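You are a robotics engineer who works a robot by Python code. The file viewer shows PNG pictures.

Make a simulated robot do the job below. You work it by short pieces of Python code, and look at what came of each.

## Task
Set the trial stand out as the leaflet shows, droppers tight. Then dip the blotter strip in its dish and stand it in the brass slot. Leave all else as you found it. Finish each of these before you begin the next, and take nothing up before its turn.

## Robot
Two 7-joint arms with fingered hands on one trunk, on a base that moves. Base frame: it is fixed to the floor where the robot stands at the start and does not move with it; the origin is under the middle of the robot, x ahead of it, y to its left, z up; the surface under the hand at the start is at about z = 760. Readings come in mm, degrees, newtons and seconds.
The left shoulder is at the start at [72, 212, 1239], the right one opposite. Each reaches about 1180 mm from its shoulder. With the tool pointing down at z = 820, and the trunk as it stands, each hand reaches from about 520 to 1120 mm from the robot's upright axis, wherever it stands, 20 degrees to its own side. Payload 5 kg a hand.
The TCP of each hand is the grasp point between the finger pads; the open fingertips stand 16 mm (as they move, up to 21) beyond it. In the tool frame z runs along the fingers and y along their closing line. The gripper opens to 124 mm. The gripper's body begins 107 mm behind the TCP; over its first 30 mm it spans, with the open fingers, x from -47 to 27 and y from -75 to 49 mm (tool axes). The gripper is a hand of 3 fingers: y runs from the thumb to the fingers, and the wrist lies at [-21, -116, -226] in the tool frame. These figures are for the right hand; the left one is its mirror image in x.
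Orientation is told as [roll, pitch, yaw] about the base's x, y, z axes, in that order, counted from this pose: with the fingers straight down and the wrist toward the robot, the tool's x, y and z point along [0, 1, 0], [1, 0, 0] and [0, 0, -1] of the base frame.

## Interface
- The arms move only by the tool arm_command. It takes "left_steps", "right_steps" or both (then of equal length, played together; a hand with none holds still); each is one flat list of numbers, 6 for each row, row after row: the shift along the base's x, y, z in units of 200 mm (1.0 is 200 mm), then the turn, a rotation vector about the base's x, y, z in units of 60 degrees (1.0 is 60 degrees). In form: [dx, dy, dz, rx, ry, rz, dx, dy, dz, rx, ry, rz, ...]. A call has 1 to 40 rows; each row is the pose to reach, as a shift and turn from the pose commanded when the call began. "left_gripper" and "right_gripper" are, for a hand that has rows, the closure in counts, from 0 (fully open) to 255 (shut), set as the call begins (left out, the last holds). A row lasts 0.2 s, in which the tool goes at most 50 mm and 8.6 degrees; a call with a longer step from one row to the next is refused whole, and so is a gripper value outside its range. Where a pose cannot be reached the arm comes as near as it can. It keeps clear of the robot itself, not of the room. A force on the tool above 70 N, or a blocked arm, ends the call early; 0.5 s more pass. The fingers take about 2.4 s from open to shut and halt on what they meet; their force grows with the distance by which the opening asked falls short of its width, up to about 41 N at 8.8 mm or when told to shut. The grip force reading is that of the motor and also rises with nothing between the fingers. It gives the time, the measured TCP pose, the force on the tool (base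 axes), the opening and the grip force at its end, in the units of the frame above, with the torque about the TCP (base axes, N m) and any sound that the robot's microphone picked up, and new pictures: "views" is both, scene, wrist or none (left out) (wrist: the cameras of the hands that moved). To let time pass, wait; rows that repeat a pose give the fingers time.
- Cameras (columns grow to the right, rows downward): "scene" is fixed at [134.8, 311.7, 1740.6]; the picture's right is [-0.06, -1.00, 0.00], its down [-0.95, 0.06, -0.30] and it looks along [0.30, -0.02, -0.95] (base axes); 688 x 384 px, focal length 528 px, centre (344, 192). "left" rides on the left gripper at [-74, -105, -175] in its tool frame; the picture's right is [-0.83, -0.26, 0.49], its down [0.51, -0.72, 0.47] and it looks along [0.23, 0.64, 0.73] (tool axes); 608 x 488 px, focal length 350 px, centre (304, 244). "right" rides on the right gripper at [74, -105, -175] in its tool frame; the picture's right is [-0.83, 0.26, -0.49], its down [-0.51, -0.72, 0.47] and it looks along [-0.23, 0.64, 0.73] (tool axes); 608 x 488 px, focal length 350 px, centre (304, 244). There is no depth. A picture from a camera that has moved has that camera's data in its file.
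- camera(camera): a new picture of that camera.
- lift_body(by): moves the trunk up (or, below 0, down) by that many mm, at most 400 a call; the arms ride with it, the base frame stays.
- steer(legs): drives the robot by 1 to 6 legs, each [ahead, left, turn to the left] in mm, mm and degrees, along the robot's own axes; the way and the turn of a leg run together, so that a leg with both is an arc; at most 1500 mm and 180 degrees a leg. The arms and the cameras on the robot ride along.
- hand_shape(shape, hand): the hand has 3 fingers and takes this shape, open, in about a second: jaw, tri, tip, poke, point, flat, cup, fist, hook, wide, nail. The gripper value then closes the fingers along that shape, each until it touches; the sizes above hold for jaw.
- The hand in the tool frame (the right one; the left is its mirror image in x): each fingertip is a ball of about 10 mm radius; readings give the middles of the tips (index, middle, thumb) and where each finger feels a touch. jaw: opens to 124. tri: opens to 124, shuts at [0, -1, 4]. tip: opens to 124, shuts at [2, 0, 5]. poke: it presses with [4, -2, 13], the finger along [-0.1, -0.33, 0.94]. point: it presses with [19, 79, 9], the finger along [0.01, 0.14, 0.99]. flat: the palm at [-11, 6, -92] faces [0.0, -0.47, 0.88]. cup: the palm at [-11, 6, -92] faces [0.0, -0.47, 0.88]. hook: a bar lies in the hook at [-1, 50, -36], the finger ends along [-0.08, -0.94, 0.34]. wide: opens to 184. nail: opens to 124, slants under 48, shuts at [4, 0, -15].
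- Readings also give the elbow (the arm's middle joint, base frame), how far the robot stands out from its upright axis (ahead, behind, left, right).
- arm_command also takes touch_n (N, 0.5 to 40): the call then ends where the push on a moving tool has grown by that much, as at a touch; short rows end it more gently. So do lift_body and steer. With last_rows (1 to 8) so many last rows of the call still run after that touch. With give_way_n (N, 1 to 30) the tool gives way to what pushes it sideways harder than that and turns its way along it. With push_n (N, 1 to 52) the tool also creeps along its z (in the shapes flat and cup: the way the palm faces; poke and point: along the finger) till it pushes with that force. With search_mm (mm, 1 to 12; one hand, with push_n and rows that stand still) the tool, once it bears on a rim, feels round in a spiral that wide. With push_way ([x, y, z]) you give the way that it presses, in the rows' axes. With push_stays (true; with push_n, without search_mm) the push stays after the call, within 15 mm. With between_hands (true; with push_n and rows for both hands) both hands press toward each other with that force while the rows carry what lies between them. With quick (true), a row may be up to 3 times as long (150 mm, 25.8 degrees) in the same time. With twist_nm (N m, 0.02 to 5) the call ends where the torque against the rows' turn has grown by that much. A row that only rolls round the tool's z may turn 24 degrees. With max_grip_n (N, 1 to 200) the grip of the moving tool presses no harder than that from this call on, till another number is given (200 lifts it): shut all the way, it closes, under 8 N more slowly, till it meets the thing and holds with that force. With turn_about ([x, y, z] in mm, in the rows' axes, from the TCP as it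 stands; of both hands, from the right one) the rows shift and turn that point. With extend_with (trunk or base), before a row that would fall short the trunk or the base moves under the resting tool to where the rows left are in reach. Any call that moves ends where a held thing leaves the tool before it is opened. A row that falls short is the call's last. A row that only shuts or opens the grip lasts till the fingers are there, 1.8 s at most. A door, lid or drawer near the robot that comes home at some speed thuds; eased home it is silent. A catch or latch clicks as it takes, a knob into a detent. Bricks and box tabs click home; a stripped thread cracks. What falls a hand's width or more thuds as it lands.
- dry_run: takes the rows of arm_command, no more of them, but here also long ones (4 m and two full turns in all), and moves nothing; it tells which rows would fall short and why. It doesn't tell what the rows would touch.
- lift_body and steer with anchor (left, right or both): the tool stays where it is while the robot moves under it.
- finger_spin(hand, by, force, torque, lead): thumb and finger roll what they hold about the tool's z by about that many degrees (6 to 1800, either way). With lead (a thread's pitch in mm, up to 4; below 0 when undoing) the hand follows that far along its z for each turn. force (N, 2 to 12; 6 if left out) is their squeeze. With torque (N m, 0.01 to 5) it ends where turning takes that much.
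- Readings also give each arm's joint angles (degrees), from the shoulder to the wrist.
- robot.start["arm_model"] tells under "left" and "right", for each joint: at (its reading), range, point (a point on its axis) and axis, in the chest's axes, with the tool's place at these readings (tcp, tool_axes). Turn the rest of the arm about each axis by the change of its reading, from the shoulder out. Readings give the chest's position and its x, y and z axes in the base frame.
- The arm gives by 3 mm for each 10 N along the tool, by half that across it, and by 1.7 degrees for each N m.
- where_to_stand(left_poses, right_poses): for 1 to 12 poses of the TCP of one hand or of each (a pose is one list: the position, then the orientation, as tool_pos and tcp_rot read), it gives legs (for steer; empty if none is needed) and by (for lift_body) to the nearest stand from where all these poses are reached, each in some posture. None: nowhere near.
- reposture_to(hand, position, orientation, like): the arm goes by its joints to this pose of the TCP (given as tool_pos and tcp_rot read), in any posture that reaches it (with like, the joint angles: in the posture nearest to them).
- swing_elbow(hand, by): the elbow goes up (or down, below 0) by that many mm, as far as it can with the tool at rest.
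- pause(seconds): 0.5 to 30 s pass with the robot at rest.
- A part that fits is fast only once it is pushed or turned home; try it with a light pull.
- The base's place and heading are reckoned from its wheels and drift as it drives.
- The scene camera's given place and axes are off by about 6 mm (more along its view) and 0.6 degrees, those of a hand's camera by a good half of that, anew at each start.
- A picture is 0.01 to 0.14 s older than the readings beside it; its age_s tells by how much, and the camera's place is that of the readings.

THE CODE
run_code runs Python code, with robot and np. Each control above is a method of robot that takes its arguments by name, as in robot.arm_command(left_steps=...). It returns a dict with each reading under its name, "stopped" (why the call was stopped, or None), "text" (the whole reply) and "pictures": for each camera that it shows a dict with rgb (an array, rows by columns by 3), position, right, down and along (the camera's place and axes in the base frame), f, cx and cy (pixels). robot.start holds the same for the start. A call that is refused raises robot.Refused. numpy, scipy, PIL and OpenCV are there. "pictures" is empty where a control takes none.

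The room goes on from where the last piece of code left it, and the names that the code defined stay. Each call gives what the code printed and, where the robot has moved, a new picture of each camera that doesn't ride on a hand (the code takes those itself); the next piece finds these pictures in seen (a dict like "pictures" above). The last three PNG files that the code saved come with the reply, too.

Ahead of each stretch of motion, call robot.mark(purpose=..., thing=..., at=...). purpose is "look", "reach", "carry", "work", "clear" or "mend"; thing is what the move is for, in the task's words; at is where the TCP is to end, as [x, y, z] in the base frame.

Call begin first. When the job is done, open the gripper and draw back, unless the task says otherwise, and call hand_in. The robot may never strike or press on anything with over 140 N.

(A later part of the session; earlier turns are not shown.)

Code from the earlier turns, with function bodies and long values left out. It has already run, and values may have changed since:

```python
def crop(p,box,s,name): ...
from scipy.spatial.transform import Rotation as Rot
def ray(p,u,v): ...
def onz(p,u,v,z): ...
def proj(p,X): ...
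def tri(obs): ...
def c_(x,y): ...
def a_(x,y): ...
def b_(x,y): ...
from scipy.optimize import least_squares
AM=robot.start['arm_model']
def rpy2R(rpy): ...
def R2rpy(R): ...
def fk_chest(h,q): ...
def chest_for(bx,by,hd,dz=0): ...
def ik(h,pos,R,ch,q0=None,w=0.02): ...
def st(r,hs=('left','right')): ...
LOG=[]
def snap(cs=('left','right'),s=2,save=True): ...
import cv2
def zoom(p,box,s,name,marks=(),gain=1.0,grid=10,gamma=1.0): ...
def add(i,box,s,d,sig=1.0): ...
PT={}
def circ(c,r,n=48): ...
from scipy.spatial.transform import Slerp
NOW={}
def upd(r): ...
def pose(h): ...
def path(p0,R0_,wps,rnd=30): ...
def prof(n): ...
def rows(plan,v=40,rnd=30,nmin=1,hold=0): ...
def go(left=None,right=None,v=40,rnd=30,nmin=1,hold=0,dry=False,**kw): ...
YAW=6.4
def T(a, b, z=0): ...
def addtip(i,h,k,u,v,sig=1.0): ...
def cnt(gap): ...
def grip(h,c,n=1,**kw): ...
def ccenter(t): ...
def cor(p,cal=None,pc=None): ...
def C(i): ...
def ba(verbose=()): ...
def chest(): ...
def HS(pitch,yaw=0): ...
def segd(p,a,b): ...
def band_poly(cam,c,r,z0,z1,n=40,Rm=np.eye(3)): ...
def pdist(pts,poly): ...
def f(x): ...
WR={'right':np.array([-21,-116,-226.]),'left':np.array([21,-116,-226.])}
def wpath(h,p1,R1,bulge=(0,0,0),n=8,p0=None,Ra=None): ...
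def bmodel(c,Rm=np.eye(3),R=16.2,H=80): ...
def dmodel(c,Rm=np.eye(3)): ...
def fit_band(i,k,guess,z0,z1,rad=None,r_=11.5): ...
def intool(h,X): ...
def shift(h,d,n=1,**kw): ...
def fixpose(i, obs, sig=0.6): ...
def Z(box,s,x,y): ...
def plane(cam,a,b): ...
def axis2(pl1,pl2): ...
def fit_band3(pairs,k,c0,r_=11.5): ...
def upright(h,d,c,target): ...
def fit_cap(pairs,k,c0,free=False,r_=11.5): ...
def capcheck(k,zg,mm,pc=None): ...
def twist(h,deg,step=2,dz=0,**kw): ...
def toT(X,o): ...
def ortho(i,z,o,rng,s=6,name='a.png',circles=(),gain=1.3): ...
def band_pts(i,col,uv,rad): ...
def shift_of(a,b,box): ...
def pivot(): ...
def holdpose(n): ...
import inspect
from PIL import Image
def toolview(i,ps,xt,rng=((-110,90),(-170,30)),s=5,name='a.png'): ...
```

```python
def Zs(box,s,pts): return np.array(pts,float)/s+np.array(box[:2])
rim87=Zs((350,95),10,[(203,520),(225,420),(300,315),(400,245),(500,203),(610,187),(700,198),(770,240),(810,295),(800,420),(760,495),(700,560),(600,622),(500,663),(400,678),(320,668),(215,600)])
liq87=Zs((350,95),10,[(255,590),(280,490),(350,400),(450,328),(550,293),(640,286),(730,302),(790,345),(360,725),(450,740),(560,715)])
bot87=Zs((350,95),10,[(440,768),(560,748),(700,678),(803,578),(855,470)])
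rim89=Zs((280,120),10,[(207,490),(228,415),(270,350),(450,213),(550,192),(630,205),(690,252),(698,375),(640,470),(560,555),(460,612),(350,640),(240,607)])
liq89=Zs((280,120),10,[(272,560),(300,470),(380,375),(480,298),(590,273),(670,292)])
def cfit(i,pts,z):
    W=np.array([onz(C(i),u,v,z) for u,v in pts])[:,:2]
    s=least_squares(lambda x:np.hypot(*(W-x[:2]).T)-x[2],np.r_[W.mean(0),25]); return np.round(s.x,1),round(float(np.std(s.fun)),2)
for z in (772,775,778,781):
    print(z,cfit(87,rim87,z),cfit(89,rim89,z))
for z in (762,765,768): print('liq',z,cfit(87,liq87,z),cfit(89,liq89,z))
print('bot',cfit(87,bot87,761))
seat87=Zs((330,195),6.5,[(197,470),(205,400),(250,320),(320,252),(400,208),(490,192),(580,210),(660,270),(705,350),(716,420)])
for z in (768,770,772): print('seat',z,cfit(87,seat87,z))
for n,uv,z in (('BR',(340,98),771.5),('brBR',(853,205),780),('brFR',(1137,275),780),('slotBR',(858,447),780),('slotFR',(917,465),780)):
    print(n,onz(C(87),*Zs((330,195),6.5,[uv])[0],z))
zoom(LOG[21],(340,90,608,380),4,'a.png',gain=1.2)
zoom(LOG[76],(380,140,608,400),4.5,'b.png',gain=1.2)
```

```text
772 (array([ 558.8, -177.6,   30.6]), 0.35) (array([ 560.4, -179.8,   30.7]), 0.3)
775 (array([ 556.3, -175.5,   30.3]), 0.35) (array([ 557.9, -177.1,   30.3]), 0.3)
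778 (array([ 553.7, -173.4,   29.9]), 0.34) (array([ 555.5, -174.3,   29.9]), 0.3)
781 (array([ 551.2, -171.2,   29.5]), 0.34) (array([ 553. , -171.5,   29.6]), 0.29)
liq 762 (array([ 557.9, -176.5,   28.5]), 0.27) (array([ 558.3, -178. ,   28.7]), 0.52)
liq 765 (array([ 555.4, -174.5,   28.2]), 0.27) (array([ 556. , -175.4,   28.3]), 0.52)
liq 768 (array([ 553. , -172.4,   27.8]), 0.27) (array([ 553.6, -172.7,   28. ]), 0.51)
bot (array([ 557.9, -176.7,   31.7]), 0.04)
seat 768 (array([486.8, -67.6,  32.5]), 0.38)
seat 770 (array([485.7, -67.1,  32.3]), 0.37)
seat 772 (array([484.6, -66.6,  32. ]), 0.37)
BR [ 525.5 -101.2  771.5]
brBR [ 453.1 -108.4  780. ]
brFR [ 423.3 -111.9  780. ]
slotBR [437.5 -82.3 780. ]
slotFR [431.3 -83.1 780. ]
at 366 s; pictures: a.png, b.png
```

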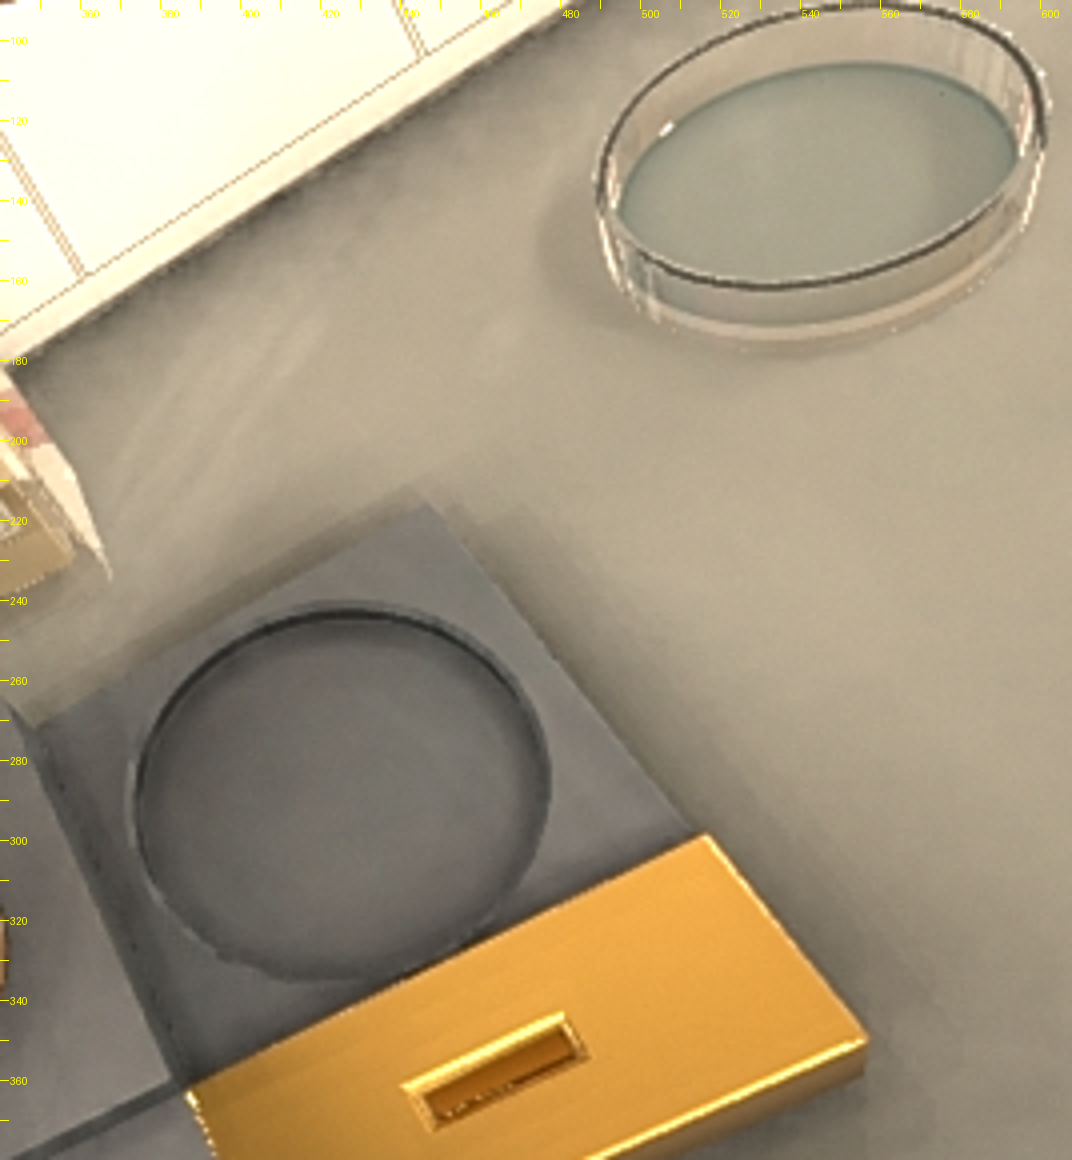

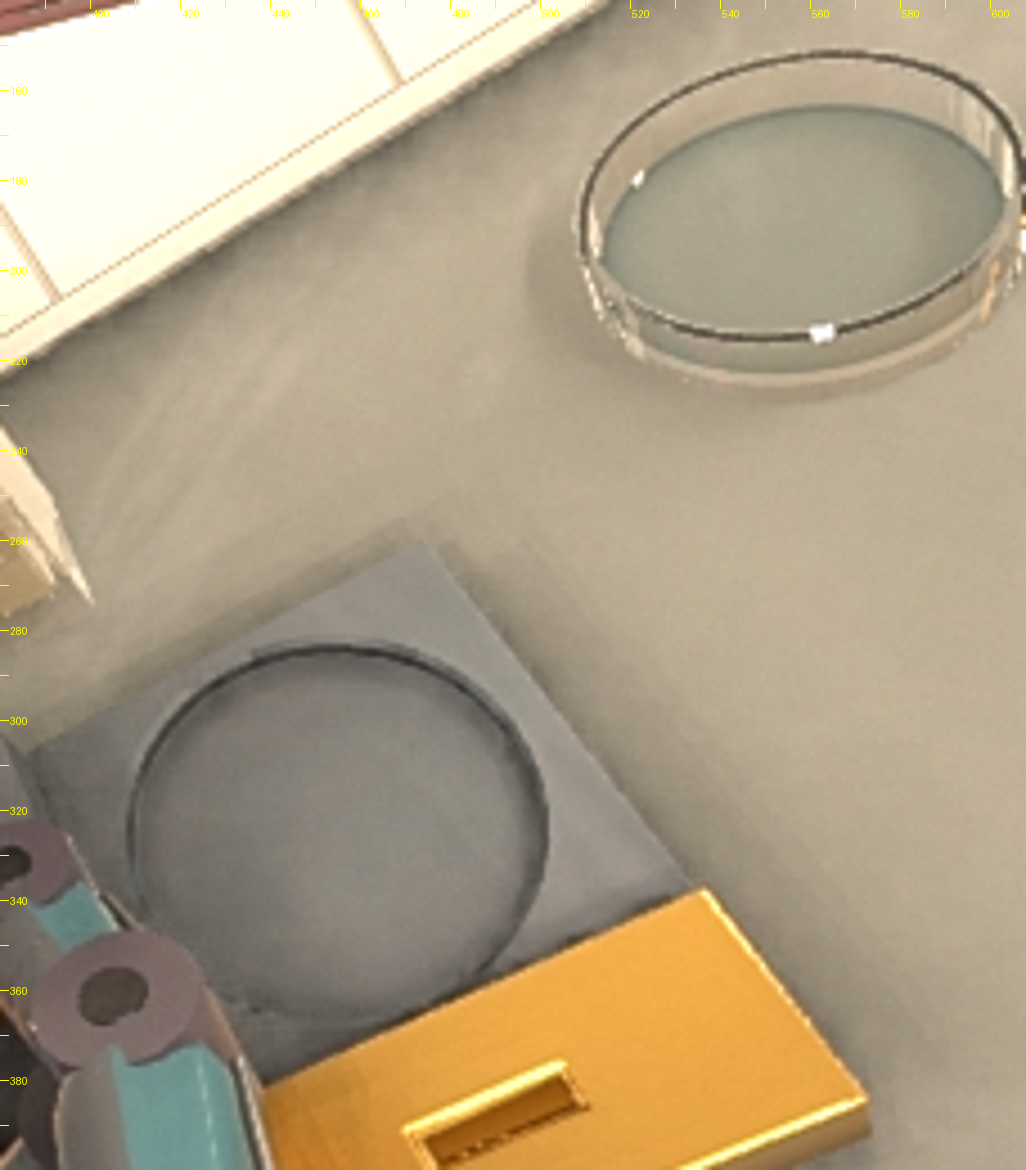

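```python
def fingers(g,side=-1):
    # capsules in tool frame, tip shape, gap g; side=-1 left
    yt=g/2+10; s=side
    tip=np.array([2.4*s,yt,5]); dip=np.array([6*s,yt+12.3,-9.]); pip=np.array([8*s,36.7+(yt-12.5)*0.62,-37.5]); mcp=np.array([12*s,38,-92.])
    mp=np.array([-12*s,29.5,-37.5]); mm_=np.array([-12*s,38,-92.]); md=np.array([-15*s,-1.3,-45])
    tt=np.array([0,-yt,3.5]); ti=np.array([0,-yt-10.5,-19]); tm=np.array([0,-yt*0.5-30,-58]); tc=np.array([0,-32,-112.])
    return [(tip,dip,9.8),(dip,pip,10.3),(pip,mcp,11),(mp,mm_,11),(mp,md,10),(tt,ti,10.7),(ti,tm,12.5),(tm,tc,19)]
def caps_pts(cs,p,Rm,n=9):
    P=[];Rr=[]
    for a,b,r_ in cs:
        for u in np.linspace(0,1,n): P.append(p+Rm@(a+(b-a)*u)); Rr.append(r_)
    return np.array(P),np.array(Rr)
prof=np.array([(0,881.5),(6,881),(7,876),(6,858),(11.5,856.5),(11.5,837),(12,835),(16,825),(16,786)])
def dbottle(P,c):
    q=np.c_[np.hypot(*(P[:,:2]-c[:2]).T),P[:,2]]; d=np.full(len(P),1e9)
    for a,b in zip(prof[:-1],prof[1:]):
        t=np.clip(((q-a)@(b-a))/((b-a)@(b-a)),0,1); d=np.minimum(d,np.linalg.norm(q-(a+t[:,None]*(b-a)),axis=1))
    return d
def TR(roll,pitch=-5,yaw=0):
    # roll>0: hand leans to the right ; pitch<0: hand leans toward the robot
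    return Rot.from_euler('z',YAW+yaw,degrees=True).as_matrix()@Rot.from_euler('x',roll,degrees=True).as_matrix()@Rot.from_euler('y',pitch,degrees=True).as_matrix()@rpy2R((0,0,0))
print(TR(15)@np.array([0,0,-100.]))
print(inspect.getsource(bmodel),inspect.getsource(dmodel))
sc=(PT['s2l']+PT['s2r'])/2
for off in (-15,-12,-8,8,12,15):
  for yaw in (0,):
    out=[]
    for roll in np.sign(-off)*np.array([0,8,12,16,20,24,28,34]):
        Rm=TR(roll,-4,yaw); pin=sc+T(0,off,0); pin[2]=796; p=pin-Rm@np.array([-1,0,4.3])
        w=9
        for g in (4,10):
          for dz in (0,10,25):
            P,Rr=caps_pts(fingers(g),p+[0,0,dz],Rm)
            w=min(w,min((dbottle(P,PT[k])-Rr).min() for k in('h1','h2','h3')))
        out.append((int(roll),round(w,1)))
    print(off,yaw,out)
print(AM['right']['range'])
```

```text
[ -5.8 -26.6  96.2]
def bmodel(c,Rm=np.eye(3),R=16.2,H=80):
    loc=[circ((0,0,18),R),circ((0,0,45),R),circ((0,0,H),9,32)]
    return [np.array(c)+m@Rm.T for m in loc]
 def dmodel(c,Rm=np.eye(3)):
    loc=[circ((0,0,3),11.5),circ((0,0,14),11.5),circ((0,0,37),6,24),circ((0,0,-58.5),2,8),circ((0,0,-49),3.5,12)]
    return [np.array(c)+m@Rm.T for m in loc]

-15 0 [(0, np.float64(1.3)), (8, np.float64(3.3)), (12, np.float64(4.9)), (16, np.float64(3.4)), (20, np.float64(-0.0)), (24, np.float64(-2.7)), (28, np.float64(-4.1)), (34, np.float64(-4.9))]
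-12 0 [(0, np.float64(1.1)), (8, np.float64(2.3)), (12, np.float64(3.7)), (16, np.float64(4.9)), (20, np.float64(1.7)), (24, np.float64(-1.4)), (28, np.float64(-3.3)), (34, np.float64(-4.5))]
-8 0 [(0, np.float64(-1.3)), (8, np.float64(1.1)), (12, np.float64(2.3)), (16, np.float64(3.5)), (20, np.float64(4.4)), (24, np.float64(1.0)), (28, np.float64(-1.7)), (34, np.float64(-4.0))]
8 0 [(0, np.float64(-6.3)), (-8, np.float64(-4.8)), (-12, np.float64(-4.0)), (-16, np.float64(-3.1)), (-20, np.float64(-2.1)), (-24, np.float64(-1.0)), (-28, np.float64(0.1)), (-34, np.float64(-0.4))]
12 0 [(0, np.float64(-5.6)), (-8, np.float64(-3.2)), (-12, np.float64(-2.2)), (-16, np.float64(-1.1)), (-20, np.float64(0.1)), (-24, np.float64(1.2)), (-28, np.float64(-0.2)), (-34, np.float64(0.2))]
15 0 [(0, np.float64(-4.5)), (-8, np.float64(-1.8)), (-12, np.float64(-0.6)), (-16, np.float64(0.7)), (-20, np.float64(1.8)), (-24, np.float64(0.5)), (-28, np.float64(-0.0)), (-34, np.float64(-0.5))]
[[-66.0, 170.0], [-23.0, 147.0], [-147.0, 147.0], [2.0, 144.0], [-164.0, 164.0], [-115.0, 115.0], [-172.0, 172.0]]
at 366 s; pictures: none, as the robot has not moved
```

```python
def tagR(roll=14,tips=None,yaw=0):
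    # orientation whose closing line (thumb->index) lies along the table's forward axis
    if tips is None: d=np.array([-1.8,24.,1.6])
    else: d=np.array(tips[0])-np.array(tips[2])
    d=d/np.linalg.norm(d); ax=np.cross(d,[0,1,0.]); Rc=Rot.from_rotvec(ax/np.linalg.norm(ax)*np.arcsin(np.linalg.norm(ax))).as_matrix()
    return TR(roll,0,yaw)@Rc
RT=tagR(); print(R2rpy(RT))
def tagpin(k,off=-12.5,dz=-6.5):
    c=(PT['t'+k+'l']+PT['t'+k+'r'])/2; return c+T(0,off,dz)
PINL=np.array([-1.2,0,4.3])
pC=tagpin('C')-RT@PINL; print(pC)
pl,Rl=pose('left'); pr,Rr_=pose('right')
RD=rpy2R((0,0,53)); pw=np.array([545,-188,850.])
p1=pr+T(-50,0,10)
Lw=[(pl+[0,0,72],Rl),(np.array([520,170,930.]),rpy2R((8,-2,0))),(pC+[-3,-6,70],RT),(pC+[0,0,28],RT)]
Rw=[(p1,Rr_)]+wpath('right',pw,RD,bulge=(-50,-20,25),n=8,p0=p1,Ra=Rr_)
q=np.array(NOW['right_joint angles'])
for p_,R_ in Rw:
    q,e,el,wr=ik('right',p_,R_,chest(),q); print(np.round(p_),np.round(R2rpy(R_)),np.round(q),round(e,1),np.round(el),np.round(wr))
q=np.array(NOW['left_joint angles'])
for p_,R_ in Lw+[(pC,RT)]+[((PT[k+'l']+PT[k+'r'])/2+T(0,-13,21),RT) for k in('s2','s1','s3')]:
    R_=np.array(R_)
    q,e,el,wr=ik('left',p_,R_,chest(),q); print(np.round(p_),np.round(R2rpy(R_)),np.round(q),round(e,1),np.round(el),np.round(wr))
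```

```text
[13.9 -4.7  9.6]
[582.7 257.6 799.6]
[422.   1. 820.] [ 75.  -0. -84.] [ 28.  22. -40. 118. -60. -88. 156.] 0.0 [ -85. -247.  786.] [188.  94. 858.]
[452.  -4. 858.] [ 69. -11. -70.] [ 32.  32. -40. 123. -50. -80. 143.] 0.0 [ -47. -321.  824.] [204.  37. 896.]
[476.  -5. 882.] [ 61. -19. -53.] [ 37.  42. -41. 126. -37. -71. 132.] 0.0 [ -10. -388.  879.] [227. -18. 931.]
[492.  -9. 893.] [ 50. -24. -35.] [ 44.  52. -44. 126. -24. -60. 122.] 0.0 [  19. -444.  946.] [255. -70. 963.]
[502. -19. 893.] [ 37. -26. -16.] [ 52.  61. -49. 124.  -9. -47. 108.] 0.0 [  40. -484. 1017.] [ 290. -120.  992.]
[509. -41. 886.] [ 25. -24.   4.] [ 65.  67. -59. 120.  11. -34.  88.] 0.0 [  57. -508. 1082.] [ 331. -167. 1017.]
[515. -75. 874.] [ 14. -19.  22.] [ 81.  71. -72. 114.  44. -26.  50.] 0.0 [  72. -517. 1135.] [ 379. -211. 1040.]
[ 526. -125.  861.] [  6. -10.  38.] [ 84.  70. -72. 105.  80. -33.   2.] 0.0 [  83. -513. 1142.] [ 433. -254. 1059.]
[ 545. -188.  850.] [ 0.  0. 53.] [ 87.  67. -70.  94.  94. -49. -27.] 0.0 [ 106. -500. 1139.] [ 492. -293. 1076.]
[477.   7. 922.] [  0.  -0. -29.] [ 80.  12. -57. 104.  34. -86.  32.] 0.0 [190. 437. 966.] [ 384.   82. 1147.]
[520. 170. 930.] [ 8. -2.  0.] [ 80.  20. -55. 106.  21. -99.  47.] 0.0 [173. 500. 976.] [ 396.  160. 1152.]
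[580. 252. 870.] [14. -5. 10.] [ 79.  22. -57.  96.  13. -94.  49.] 0.0 [165. 515. 975.] [ 453.  196. 1084.]
[583. 258. 828.] [14. -5. 10.] [ 77.  22. -59.  93.  11. -90.  50.] 0.0 [153. 515. 961.] [ 456.  202. 1042.]
[583. 258. 800.] [14. -5. 10.] [ 76.  22. -59.  92.  10. -88.  51.] 0.0 [147. 513. 952.] [ 456.  202. 1014.]
[418.  50. 801.] [14. -5. 10.] [  70.    8.  -69.  104.   -1. -109.   63.] 0.0 [142. 394. 897.] [ 292.   -6. 1014.]
[411. 109. 801.] [14. -5. 10.] [  69.   15.  -68.  110.    0. -108.   61.] 0.0 [124. 449. 896.] [ 285.   54. 1014.]
[425. -10. 800.] [14. -5. 10.] [  71.    1.  -71.   98.   -2. -109.   64.] 0.0 [155. 338. 902.] [ 299.  -66. 1014.]
at 366 s; pictures: none, as the robot has not moved
```

```python
sl=Slerp([0,1],Rot.from_matrix([Rr_,RD]))
from scipy.interpolate import PchipInterpolator
w0=p1+Rr_@WR['right']; w1=pw+RD@WR['right']
W=PchipInterpolator([0,.12,.3,.52,.76,1],np.array([w0,[168,10,872],[180,-110,905],[262,-215,972],[385,-275,1040],w1]))
Uo=PchipInterpolator([0,.12,.3,.52,.76,1],[0,.06,.25,.5,.76,1])
Rw=[(p1,Rr_)]
for u in np.linspace(0,1,13)[1:]:
    R_=sl(float(Uo(u))).as_matrix(); Rw.append((W(u)-R_@WR['right'],R_))
q=np.array(NOW['right_joint angles'])
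for p_,R_ in Rw:
    q,e,el,wr=ik('right',p_,R_,chest(),q); P,Rr=caps_pts(fingers(40,1),p_,R_)
    db=min((dbottle(P,PT[k])-Rr).min() for k in('h1','h2','h3'))
    dp=(np.linalg.norm(np.c_[P[:,:2]-PT['perf'][:2],np.maximum(P[:,2]-871,0)],axis=1)-Rr-27).min()
    print(np.round(p_),np.round(R2rpy(R_)),np.round(q),round(e,1),np.round(el),'bottle',round(db),'perf',round(dp),'low',round((P[:,2]-Rr).min()))
go(left=Lw,right=Rw,dry=True)
```

```text
[422.   1. 820.] [ 75.  -0. -84.] [ 28.  22. -40. 118. -60. -88. 156.] 0.0 [ -85. -247.  786.] bottle 30 perf 95 low 807
[410. -43. 830.] [ 73.  -4. -80.] [ 25.  29. -38. 123. -56. -85. 154.] 0.0 [-100. -311.  811.] bottle 43 perf 114 low 817
[416. -75. 842.] [ 71.  -9. -73.] [ 24.  38. -36. 127. -50. -80. 151.] 0.0 [ -97. -375.  849.] bottle 58 perf 116 low 825
[426. -92. 851.] [ 65. -15. -61.] [ 24.  49. -36. 128. -44. -72. 147.] 0.0 [ -83. -440.  906.] bottle 70 perf 116 low 831
[ 433. -101.  859.] [ 58. -21. -48.] [ 26.  58. -36. 129. -37. -63. 142.] 0.0 [ -67. -488.  969.] bottle 80 perf 110 low 836
[ 451. -109.  867.] [ 49. -25. -34.] [ 31.  66. -38. 128. -30. -52. 136.] 0.0 [ -45. -519. 1028.] bottle 86 perf 97 low 842
[ 471. -114.  873.] [ 40. -26. -19.] [ 38.  72. -41. 125. -20. -40. 125.] 0.0 [ -25. -535. 1075.] bottle 93 perf 84 low 846
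[ 486. -119.  874.] [ 30. -26.  -4.] [ 49.  75. -48. 121.  -6. -29. 108.] 0.0 [  -6. -541. 1109.] bottle 102 perf 75 low 848
[ 503. -128.  875.] [ 21. -23.   9.] [ 67.  77. -63. 116.  19. -21.  80.] 0.0 [  19. -541. 1141.] bottle 117 perf 71 low 850
[ 517. -138.  872.] [ 14. -19.  22.] [ 82.  76. -75. 111.  56. -19.  37.] 0.0 [  44. -535. 1159.] bottle 129 perf 71 low 848
[ 527. -150.  865.] [  8. -13.  33.] [ 85.  73. -74. 105.  82. -27.   4.] 0.0 [  64. -526. 1156.] bottle 138 perf 73 low 844
[ 536. -168.  858.] [ 3. -7. 44.] [ 87.  71. -73. 100.  92. -37. -15.] 0.0 [  84. -514. 1151.] bottle 148 perf 83 low 840
[ 545. -188.  850.] [ 0.  0. 53.] [ 89.  67. -73.  94.  95. -47. -27.] 0.0 [ 107. -500. 1147.] bottle 160 perf 93 low 835
Traceback (most recent call last):
  File "code92", line 15, in <module>
    go(left=Lw,right=Rw,dry=True)
    ~~^^^^^^^^^^^^^^^^^^^^^^^^^^^
  File "code11", line 41, in go
    a=rows(plan,v,rnd,nmin,hold)
  File "code11", line 31, in rows
    while np.max(np.diff(np.r_[0,prof(n)]))*Lm>v: n+=1
                                 ~~~~^^^
TypeError: 'numpy.ndarray' object is not callable
at 366 s; pictures: none, as the robot has not moved
```

```python
import linecache,re
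BPROF=prof
def dbottle(P,c):
    q=np.c_[np.hypot(*(P[:,:2]-c[:2]).T),P[:,2]]; d=np.full(len(P),1e9)
    for a,b in zip(BPROF[:-1],BPROF[1:]):
        t=np.clip(((q-a)@(b-a))/((b-a)@(b-a)),0,1); d=np.minimum(d,np.linalg.norm(q-(a+t[:,None]*(b-a)),axis=1))
    return d
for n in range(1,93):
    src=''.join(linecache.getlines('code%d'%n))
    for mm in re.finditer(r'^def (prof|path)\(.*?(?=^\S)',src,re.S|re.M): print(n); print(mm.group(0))
import types
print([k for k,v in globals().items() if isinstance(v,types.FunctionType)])
```

```text
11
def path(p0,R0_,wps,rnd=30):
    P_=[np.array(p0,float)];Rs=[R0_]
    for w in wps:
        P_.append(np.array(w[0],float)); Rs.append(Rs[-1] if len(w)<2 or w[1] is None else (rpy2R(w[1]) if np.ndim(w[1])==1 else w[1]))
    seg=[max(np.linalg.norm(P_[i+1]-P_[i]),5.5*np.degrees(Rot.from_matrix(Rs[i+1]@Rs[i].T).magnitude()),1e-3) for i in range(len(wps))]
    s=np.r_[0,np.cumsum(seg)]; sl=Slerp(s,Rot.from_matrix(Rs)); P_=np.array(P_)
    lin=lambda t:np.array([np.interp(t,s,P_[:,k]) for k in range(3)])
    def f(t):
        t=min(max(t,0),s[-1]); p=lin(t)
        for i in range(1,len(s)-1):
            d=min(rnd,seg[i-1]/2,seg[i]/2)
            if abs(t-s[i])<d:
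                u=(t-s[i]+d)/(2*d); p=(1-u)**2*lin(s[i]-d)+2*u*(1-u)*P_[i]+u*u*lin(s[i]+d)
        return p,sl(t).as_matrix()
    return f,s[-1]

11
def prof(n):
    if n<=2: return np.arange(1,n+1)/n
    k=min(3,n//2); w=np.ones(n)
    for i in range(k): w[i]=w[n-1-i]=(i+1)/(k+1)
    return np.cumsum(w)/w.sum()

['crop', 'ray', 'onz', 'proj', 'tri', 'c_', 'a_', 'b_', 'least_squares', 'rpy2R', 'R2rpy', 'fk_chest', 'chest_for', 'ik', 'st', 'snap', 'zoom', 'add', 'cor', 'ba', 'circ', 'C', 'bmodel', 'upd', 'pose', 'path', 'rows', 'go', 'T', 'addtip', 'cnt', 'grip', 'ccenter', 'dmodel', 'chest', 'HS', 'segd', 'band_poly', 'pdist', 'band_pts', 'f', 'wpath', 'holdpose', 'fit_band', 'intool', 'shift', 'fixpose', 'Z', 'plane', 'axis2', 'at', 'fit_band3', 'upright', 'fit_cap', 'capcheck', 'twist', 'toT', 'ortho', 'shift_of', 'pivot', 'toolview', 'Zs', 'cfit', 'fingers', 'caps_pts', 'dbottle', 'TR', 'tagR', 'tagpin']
at 366 s; pictures: none, as the robot has not moved
```

```python
def prof(n):
    if n<=2: return np.arange(1,n+1)/n
    k=min(3,n//2); w=np.ones(n)
    for i in range(k): w[i]=w[n-1-i]=(i+1)/(k+1)
    return np.cumsum(w)/w.sum()
a=rows({'left':Lw,'right':Rw},40,30,1,0); print(len(a['left_steps'])//6)
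LS=np.array(a['left_steps']).reshape(-1,6); RS=np.array(a['right_steps']).reshape(-1,6)
for l_,r_ in zip(LS,RS): print(np.round(pl+l_[:3]*200),np.round(pr+r_[:3]*200))
go(left=Lw,right=Rw,dry=True)
```

```text
25
[477.   7. 855.] [462.   6. 812.]
[477.   7. 864.] [442.   3. 816.]
[477.   7. 877.] [421.  -9. 822.]
[477.   7. 896.] [412. -42. 831.]
[478.  11. 910.] [415. -68. 839.]
[481.  20. 919.] [420. -82. 846.]
[484.  34. 923.] [425. -90. 850.]
[489.  52. 924.] [429. -96. 855.]
[494.  70. 925.] [ 434. -101.  859.]
[498.  87. 926.] [ 442. -105.  863.]
[503. 105. 927.] [ 452. -109.  867.]
[507. 122. 928.] [ 462. -112.  870.]
[512. 140. 929.] [ 471. -114.  873.]
[517. 157. 928.] [ 480. -117.  874.]
[524. 172. 924.] [ 488. -120.  874.]
[532. 186. 918.] [ 498. -125.  875.]
[541. 199. 909.] [ 506. -130.  874.]
[550. 212. 899.] [ 514. -136.  872.]
[560. 224. 890.] [ 521. -142.  869.]
[569. 237. 881.] [ 526. -150.  865.]
[576. 247. 869.] [ 531. -159.  861.]
[581. 253. 854.] [ 537. -170.  857.]
[582. 256. 841.] [ 541. -179.  853.]
[582. 257. 832.] [ 544. -185.  851.]
[583. 258. 828.] [ 545. -188.  850.]
every row is in reach
left fingertips at the last pose, as now bent (base frame): [[599.0, 260.0, 824.0], [574.0, 252.0, 899.0], [563.0, 255.0, 823.0]]
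right fingertips at the last pose, as now bent (base frame): [[556.0, -169.0, 845.0], [554.0, -196.0, 922.0], [531.0, -207.0, 847.0]]
at 369 s; pictures: scene
```

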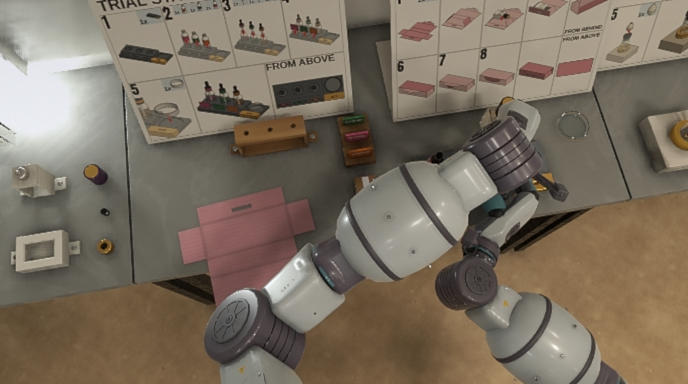

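```python
robot.mark(purpose='clear',thing='amber dropper',at=[float(v) for v in pl+[0,0,62]])
def rel(h,d): return [float(v) for v in np.r_[np.array(d)/200,0,0,0]]
us=[0,0,0,0.12,0.4,0.75,1]
r=upd(robot.arm_command(left_steps=sum([rel('left',np.array([0,0,62.])*u) for u in us],[]),right_steps=sum([rel('right',T(-50,0,10)*u) for u in us],[]),left_gripper=cnt(38),right_gripper=cnt(38)))
st(r)
snap(save=False)
robot.mark(purpose='reach',thing='cedar name tag',at=[float(v) for v in pC])
Lw2=[(np.array([490,55,926.]),rpy2R((2,-1,-20)))]+Lw[1:]
r=go(left=Lw2,right=Rw[1:],left_gripper=cnt(11),right_gripper=cnt(72),max_grip_n=14)
print(NOW['left_fingertips'],NOW['right_fingertips'])
snap()
```

```text
t 372.0 stopped None
left [477.4, 9.0, 914.4] [0.3, -0.6, -29.5] F [-0.3, -0.5, 0.4] T [0.01, 0.01, -0.03] gap 41.0 gf 0.1 q [78.9, 12.1, -57.4, 103.3, 33.9, -84.8, 31.2]
right [420.1, 1.1, 819.7] [74.8, -0.7, -83.8] F [0.2, -0.1, 0.5] T [-0.02, -0.01, -0.04] gap 39.6 gf 0.1 q [27.6, 21.7, -39.7, 118.1, -59.9, -87.4, 155.9]
left idx 96
right idx 97
t 377.7 stopped None
left [582.5, 257.1, 825.6] [13.9, -4.7, 9.8] F [-1.2, 0.3, -1.2] T [-0.02, -0.01, -0.01] gap 10.2 gf 0.0 q [76.5, 21.7, -58.2, 93.1, 10.7, -89.7, 50.0]
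right [546.8, -186.4, 850.0] [0.4, 0.2, 52.8] F [1.0, 0.7, -0.1] T [0.01, -0.01, 0.01] gap 71.1 gf 0.1 q [90.0, 67.2, -74.7, 93.9, 95.5, -47.1, -27.2]
[[-2.4, 14.9, 4.4], [12.6, -3.6, -56.8], [0.9, -17.4, 4.6]] [[0.0, 45.0, 4.9], [-13.3, -4.7, -56.7], [0.5, -46.9, 3.1]]
left idx 98
right idx 99
at 379 s; pictures: scene, left.png, right.png
```

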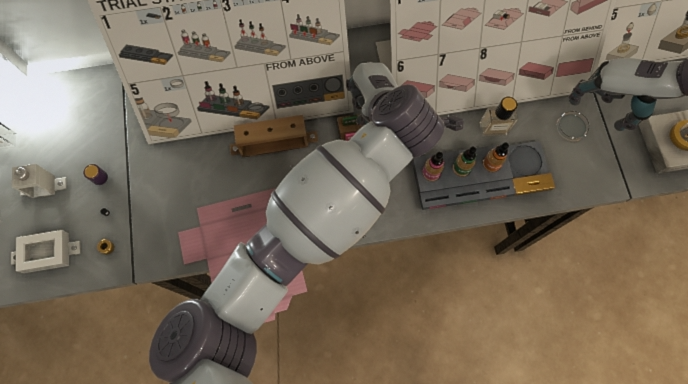

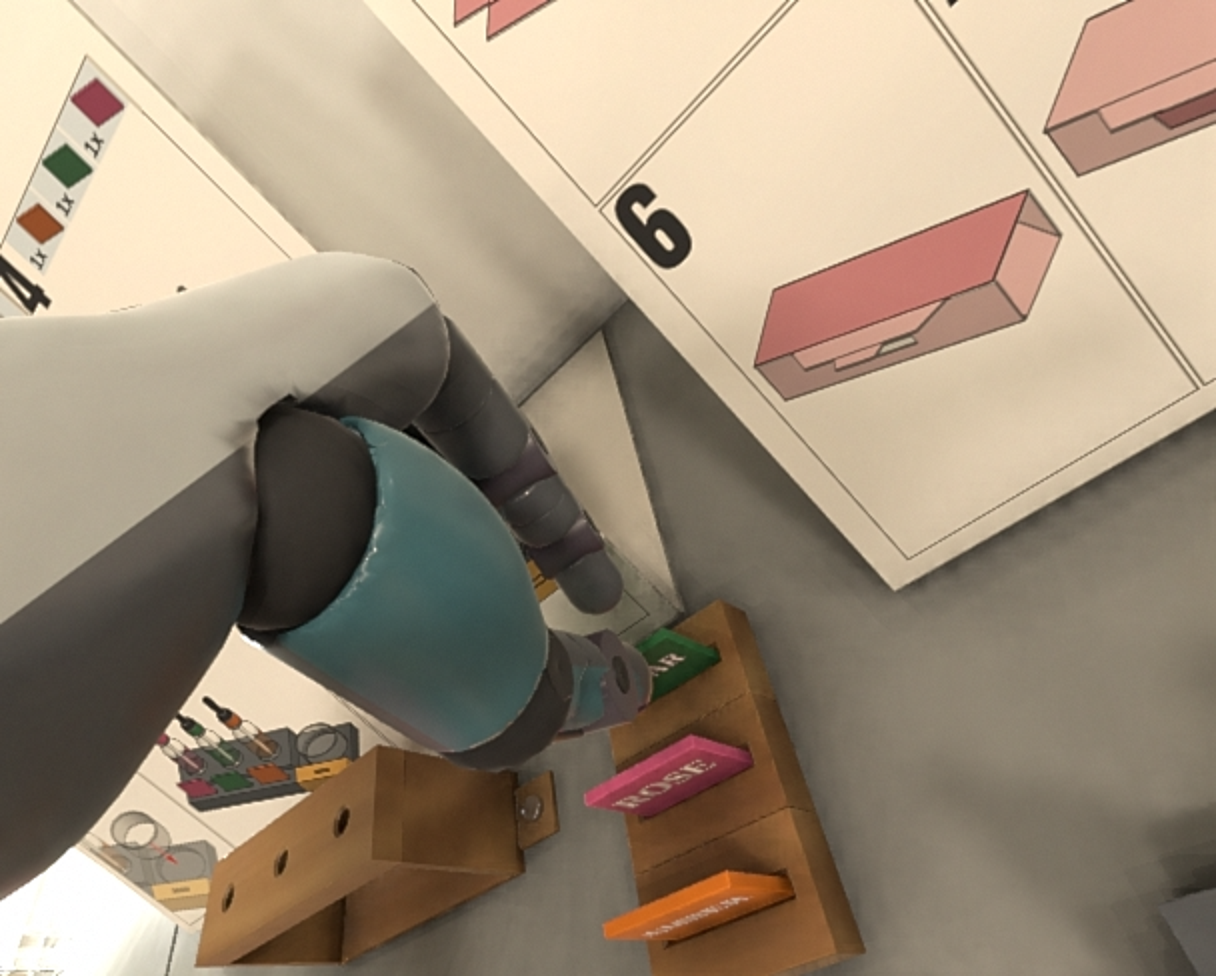

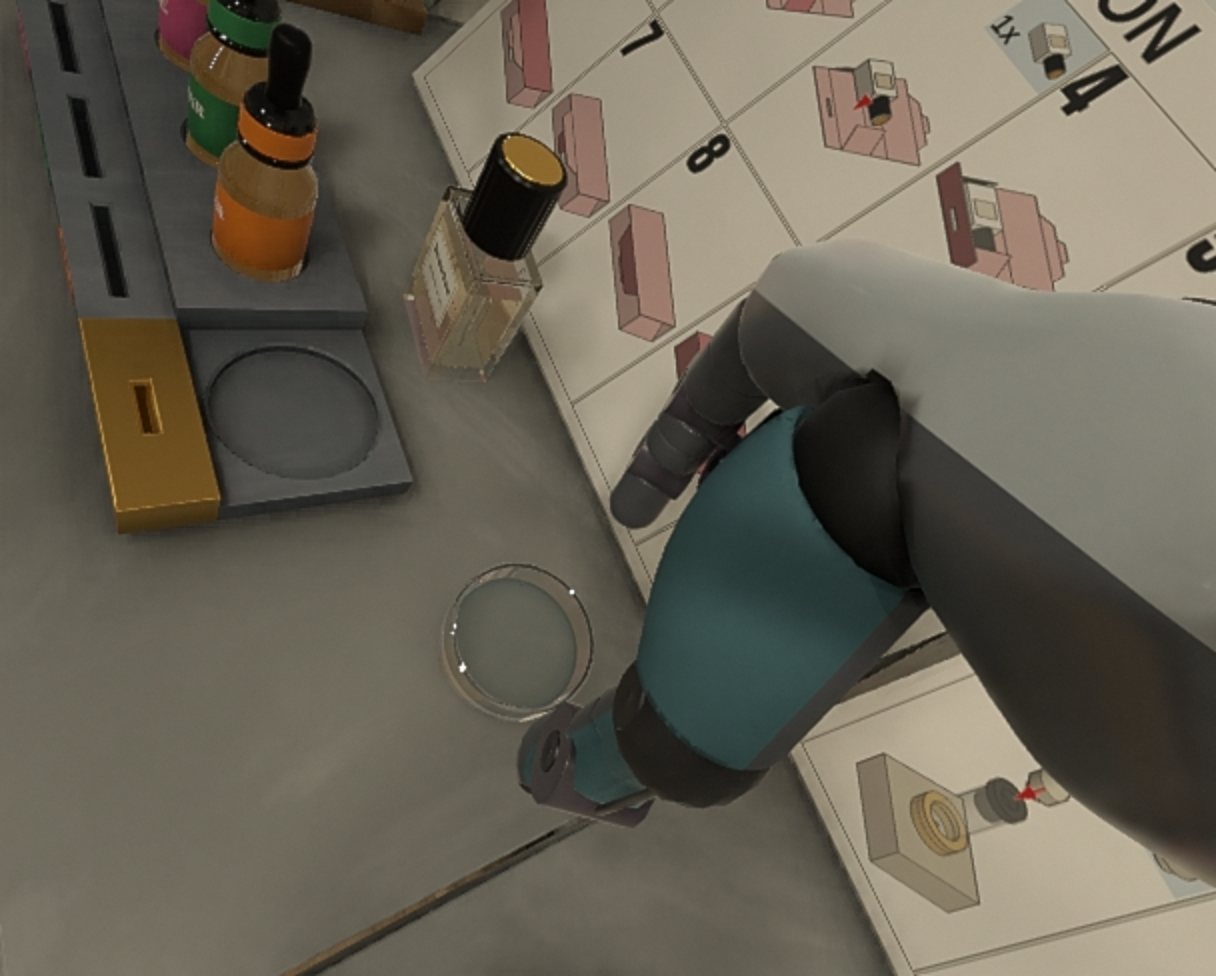

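```python
c=C(98)
zoom(LOG[98],(280,290,420,488),7,'a.png',[proj(c,PT[k]) for k in('tCl','tCr','tRl','tRr','tAl','tAr')],gain=1.3)
c=C(99)
zoom(LOG[99],(0,0,220,280),4.5,'b.png',[proj(c,PT[k]) for k in('s1l','s1r','s2l','s2r','s3l','s3r','brs','brBL','brBR','brFR','brFL','sBR','sBM')],gain=1.8)
```

```text
at 379 s; pictures: a.png, b.png
```

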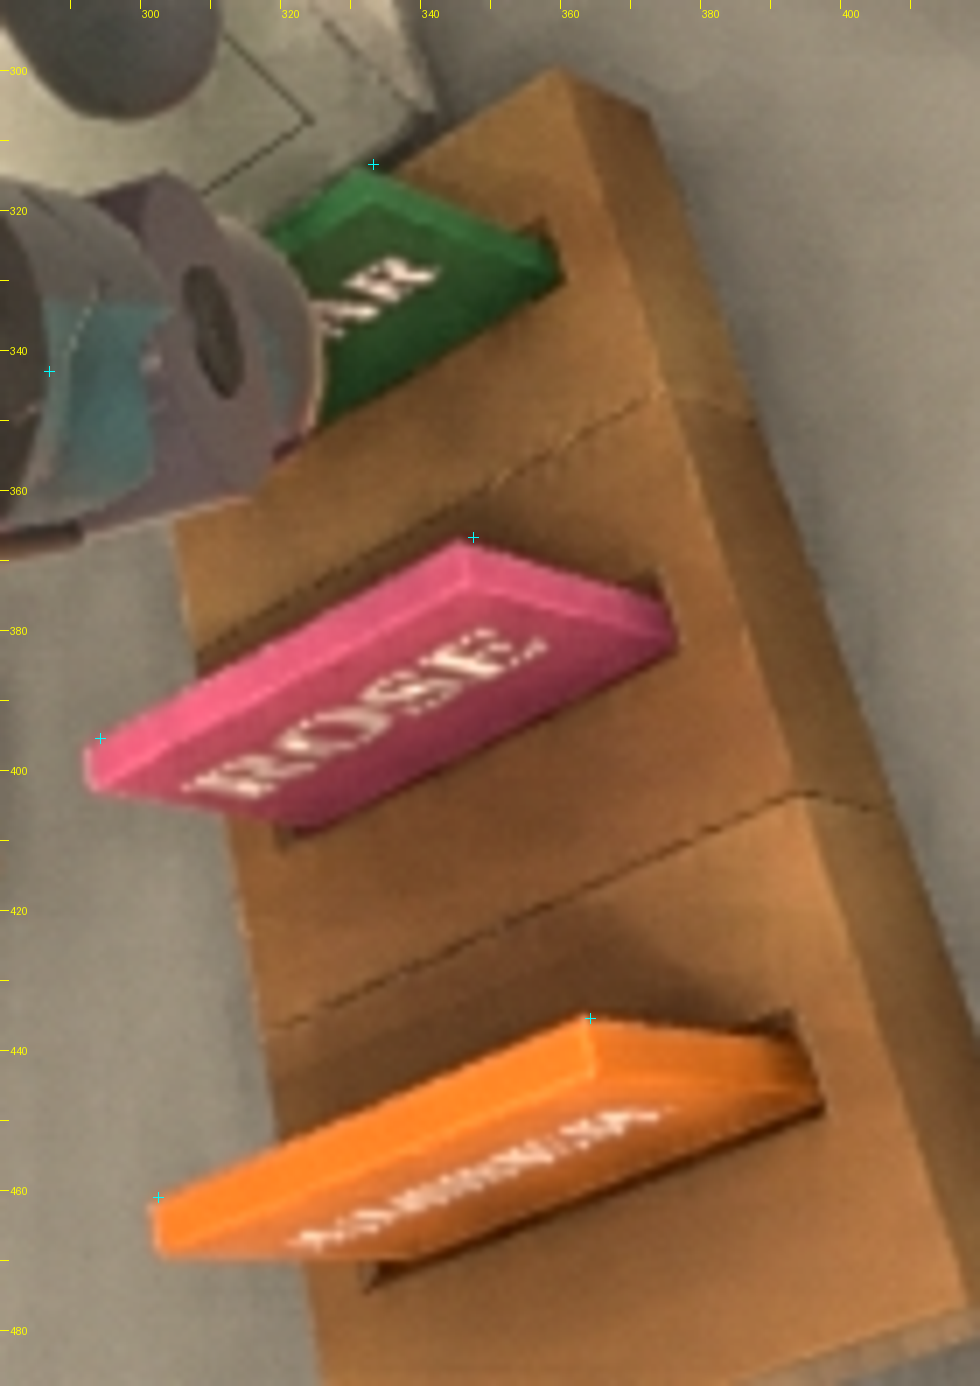

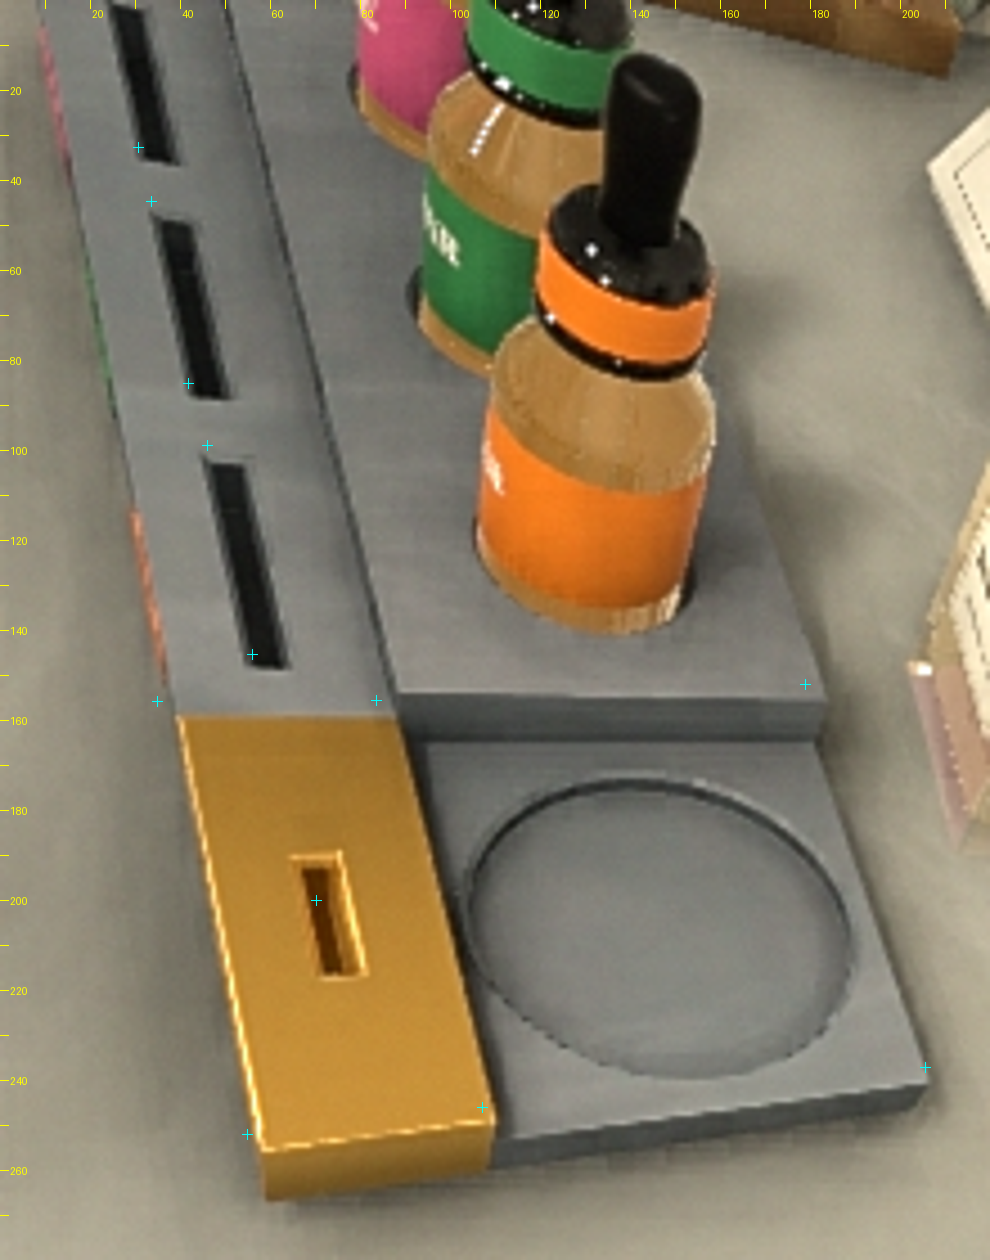

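```python
c=C(98); print(c['position'])
cs=dict(Cbr=(358,167),Cfr=(375,200),Rbr=(458,540),Rfr=(470,587),Rbl=(85,748),Rfl=(90,792),Abr=(587,1019),Afr=(594,1074),Abl=(150,1205),Afl=(158,1256))
Rt=Rot.from_euler('z',YAW,degrees=True).as_matrix()
for z in (800,802,804):
    Q={k:onz(c,*Zs((280,290),7,[v])[0],z) for k,v in cs.items()}
    print(z,{k:np.round(Rt.T@v,1)[:2].tolist() for k,v in Q.items()})
print({k:np.round(Rt.T@PT[k],1).tolist() for k in('tCl','tCr','tRl','tRr','tAl','tAr')})
hs=dict(br=(560,68),s1r=(665,395),s2r=(803,793),fr=(965,1302),s2l=(262,1032),s1l=(195,652),Afr=(826,1108),Afl=(364,1294),Abr=(790,1012),Rfr=(681,650),Rfl=(279,850),Rbr=(658,572),Cfr=(567,281),Cbr=(546,216))
for z in (774,776):
    print(z,{k:np.round(Rt.T@onz(c,*Zs((280,290),7,[v])[0],z),1)[:2].tolist() for k,v in hs.items()})
print(Rt.T@pose('left')[0])
```

```text
[485.4 128.4 963.5]
800 {'Cbr': [609.9, 184.8], 'Cfr': [605.9, 183.9], 'Rbr': [574.4, 184.1], 'Rfr': [570.4, 184.1], 'Rbl': [573.8, 228.4], 'Rfl': [570.0, 228.6], 'Abr': [538.6, 183.4], 'Afr': [535.2, 184.0], 'Abl': [538.2, 228.2], 'Afl': [534.7, 228.1]}
802 {'Cbr': [608.5, 183.4], 'Cfr': [604.6, 182.5], 'Rbr': [573.4, 182.8], 'Rfr': [569.5, 182.8], 'Rbl': [572.9, 226.5], 'Rfl': [569.1, 226.7], 'Abr': [538.1, 182.1], 'Afr': [534.7, 182.7], 'Abl': [537.7, 226.3], 'Afl': [534.2, 226.3]}
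804 {'Cbr': [607.1, 182.1], 'Cfr': [603.3, 181.2], 'Rbr': [572.5, 181.4], 'Rfr': [568.6, 181.4], 'Rbl': [571.9, 224.6], 'Rfl': [568.3, 224.8], 'Abr': [537.5, 180.8], 'Afr': [534.2, 181.3], 'Abl': [537.2, 224.5], 'Afl': [533.7, 224.4]}
{'tCl': [608.3, 225.0, 801.4], 'tCr': [607.9, 181.8, 802.0], 'tRl': [573.1, 224.8, 801.7], 'tRr': [573.0, 181.3, 802.0], 'tAl': [537.8, 224.8, 802.6], 'tAr': [537.8, 181.2, 802.9]}
774 {'br': [624.8, 176.0], 's1r': [589.5, 176.0], 's2r': [554.4, 175.2], 'fr': [519.4, 175.5], 's2l': [554.4, 236.0], 's1l': [589.5, 236.2], 'Afr': [533.4, 181.7], 'Afl': [532.4, 229.8], 'Abr': [540.3, 182.3], 'Rfr': [568.7, 182.2], 'Rfl': [568.3, 230.1], 'Rbr': [575.5, 182.1], 'Cfr': [604.2, 182.3], 'Cbr': [611.3, 182.4]}
776 {'br': [623.4, 174.9], 's1r': [588.5, 175.0], 's2r': [553.8, 174.2], 'fr': [519.2, 174.5], 's2l': [553.8, 234.3], 's1l': [588.5, 234.4], 'Afr': [533.0, 180.6], 'Afl': [532.0, 228.1], 'Abr': [539.8, 181.1], 'Rfr': [567.9, 181.0], 'Rfl': [567.6, 228.4], 'Rbr': [574.7, 180.9], 'Cfr': [603.0, 181.2], 'Cbr': [610.1, 181.3]}
[607.5 190.6 825.6]
at 379 s; pictures: none, as the robot has not moved
```

```python
def tipmid(h):
    t=NOW[h+'_fingertips']; p,Rm=pose(h); return p+Rm@((np.array(t[0])+np.array(t[2]))/2)
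def tab(v): return Rt.T@np.array(v,float)
def wor(v): return Rt@np.array(v,float)
print(tab(tipmid('left')))
TAGA=dict(C=606.5,R=571.3,A=536.2); TAGB=204.7
tgt=wor([TAGA['C']+0.3,TAGB-12.5,795.5]); d=tgt-tipmid('left'); print(d)
p,Rm=pose('left')
r=go(left=[(p+[d[0],d[1],-8],Rm),(p+d,Rm)],v=8,touch_n=3)
print(tab(tipmid('left')),NOW.get('left_touch'))
snap(['left'],save=False); c=C(len(LOG)-1)
zoom(LOG[-1],(260,270,400,440),7,'a.png',[proj(c,wor([a,b,802])) for a in(604.6,608.5,573.4,569.4) for b in(182.8,226.7)],gain=1.3)
```

```text
[606.6 190.9 821. ]
[  0.    1.3 -25.5]
t 382.9 stopped None
left [580.5, 259.1, 798.4] [13.8, -4.7, 9.8] F [0.1, 0.1, 0.5] T [-0.01, 0.02, -0.02] gap 10.2 gf 0.1 q [75.5, 22.0, -59.2, 92.0, 9.9, -87.6, 51.1]
[604.9 193.1 793.8] [[-2.4, 10.8, 4.7], None, [-3.4, -12.6, 1.7]]
left idx 100
at 383 s; pictures: scene, a.png
```

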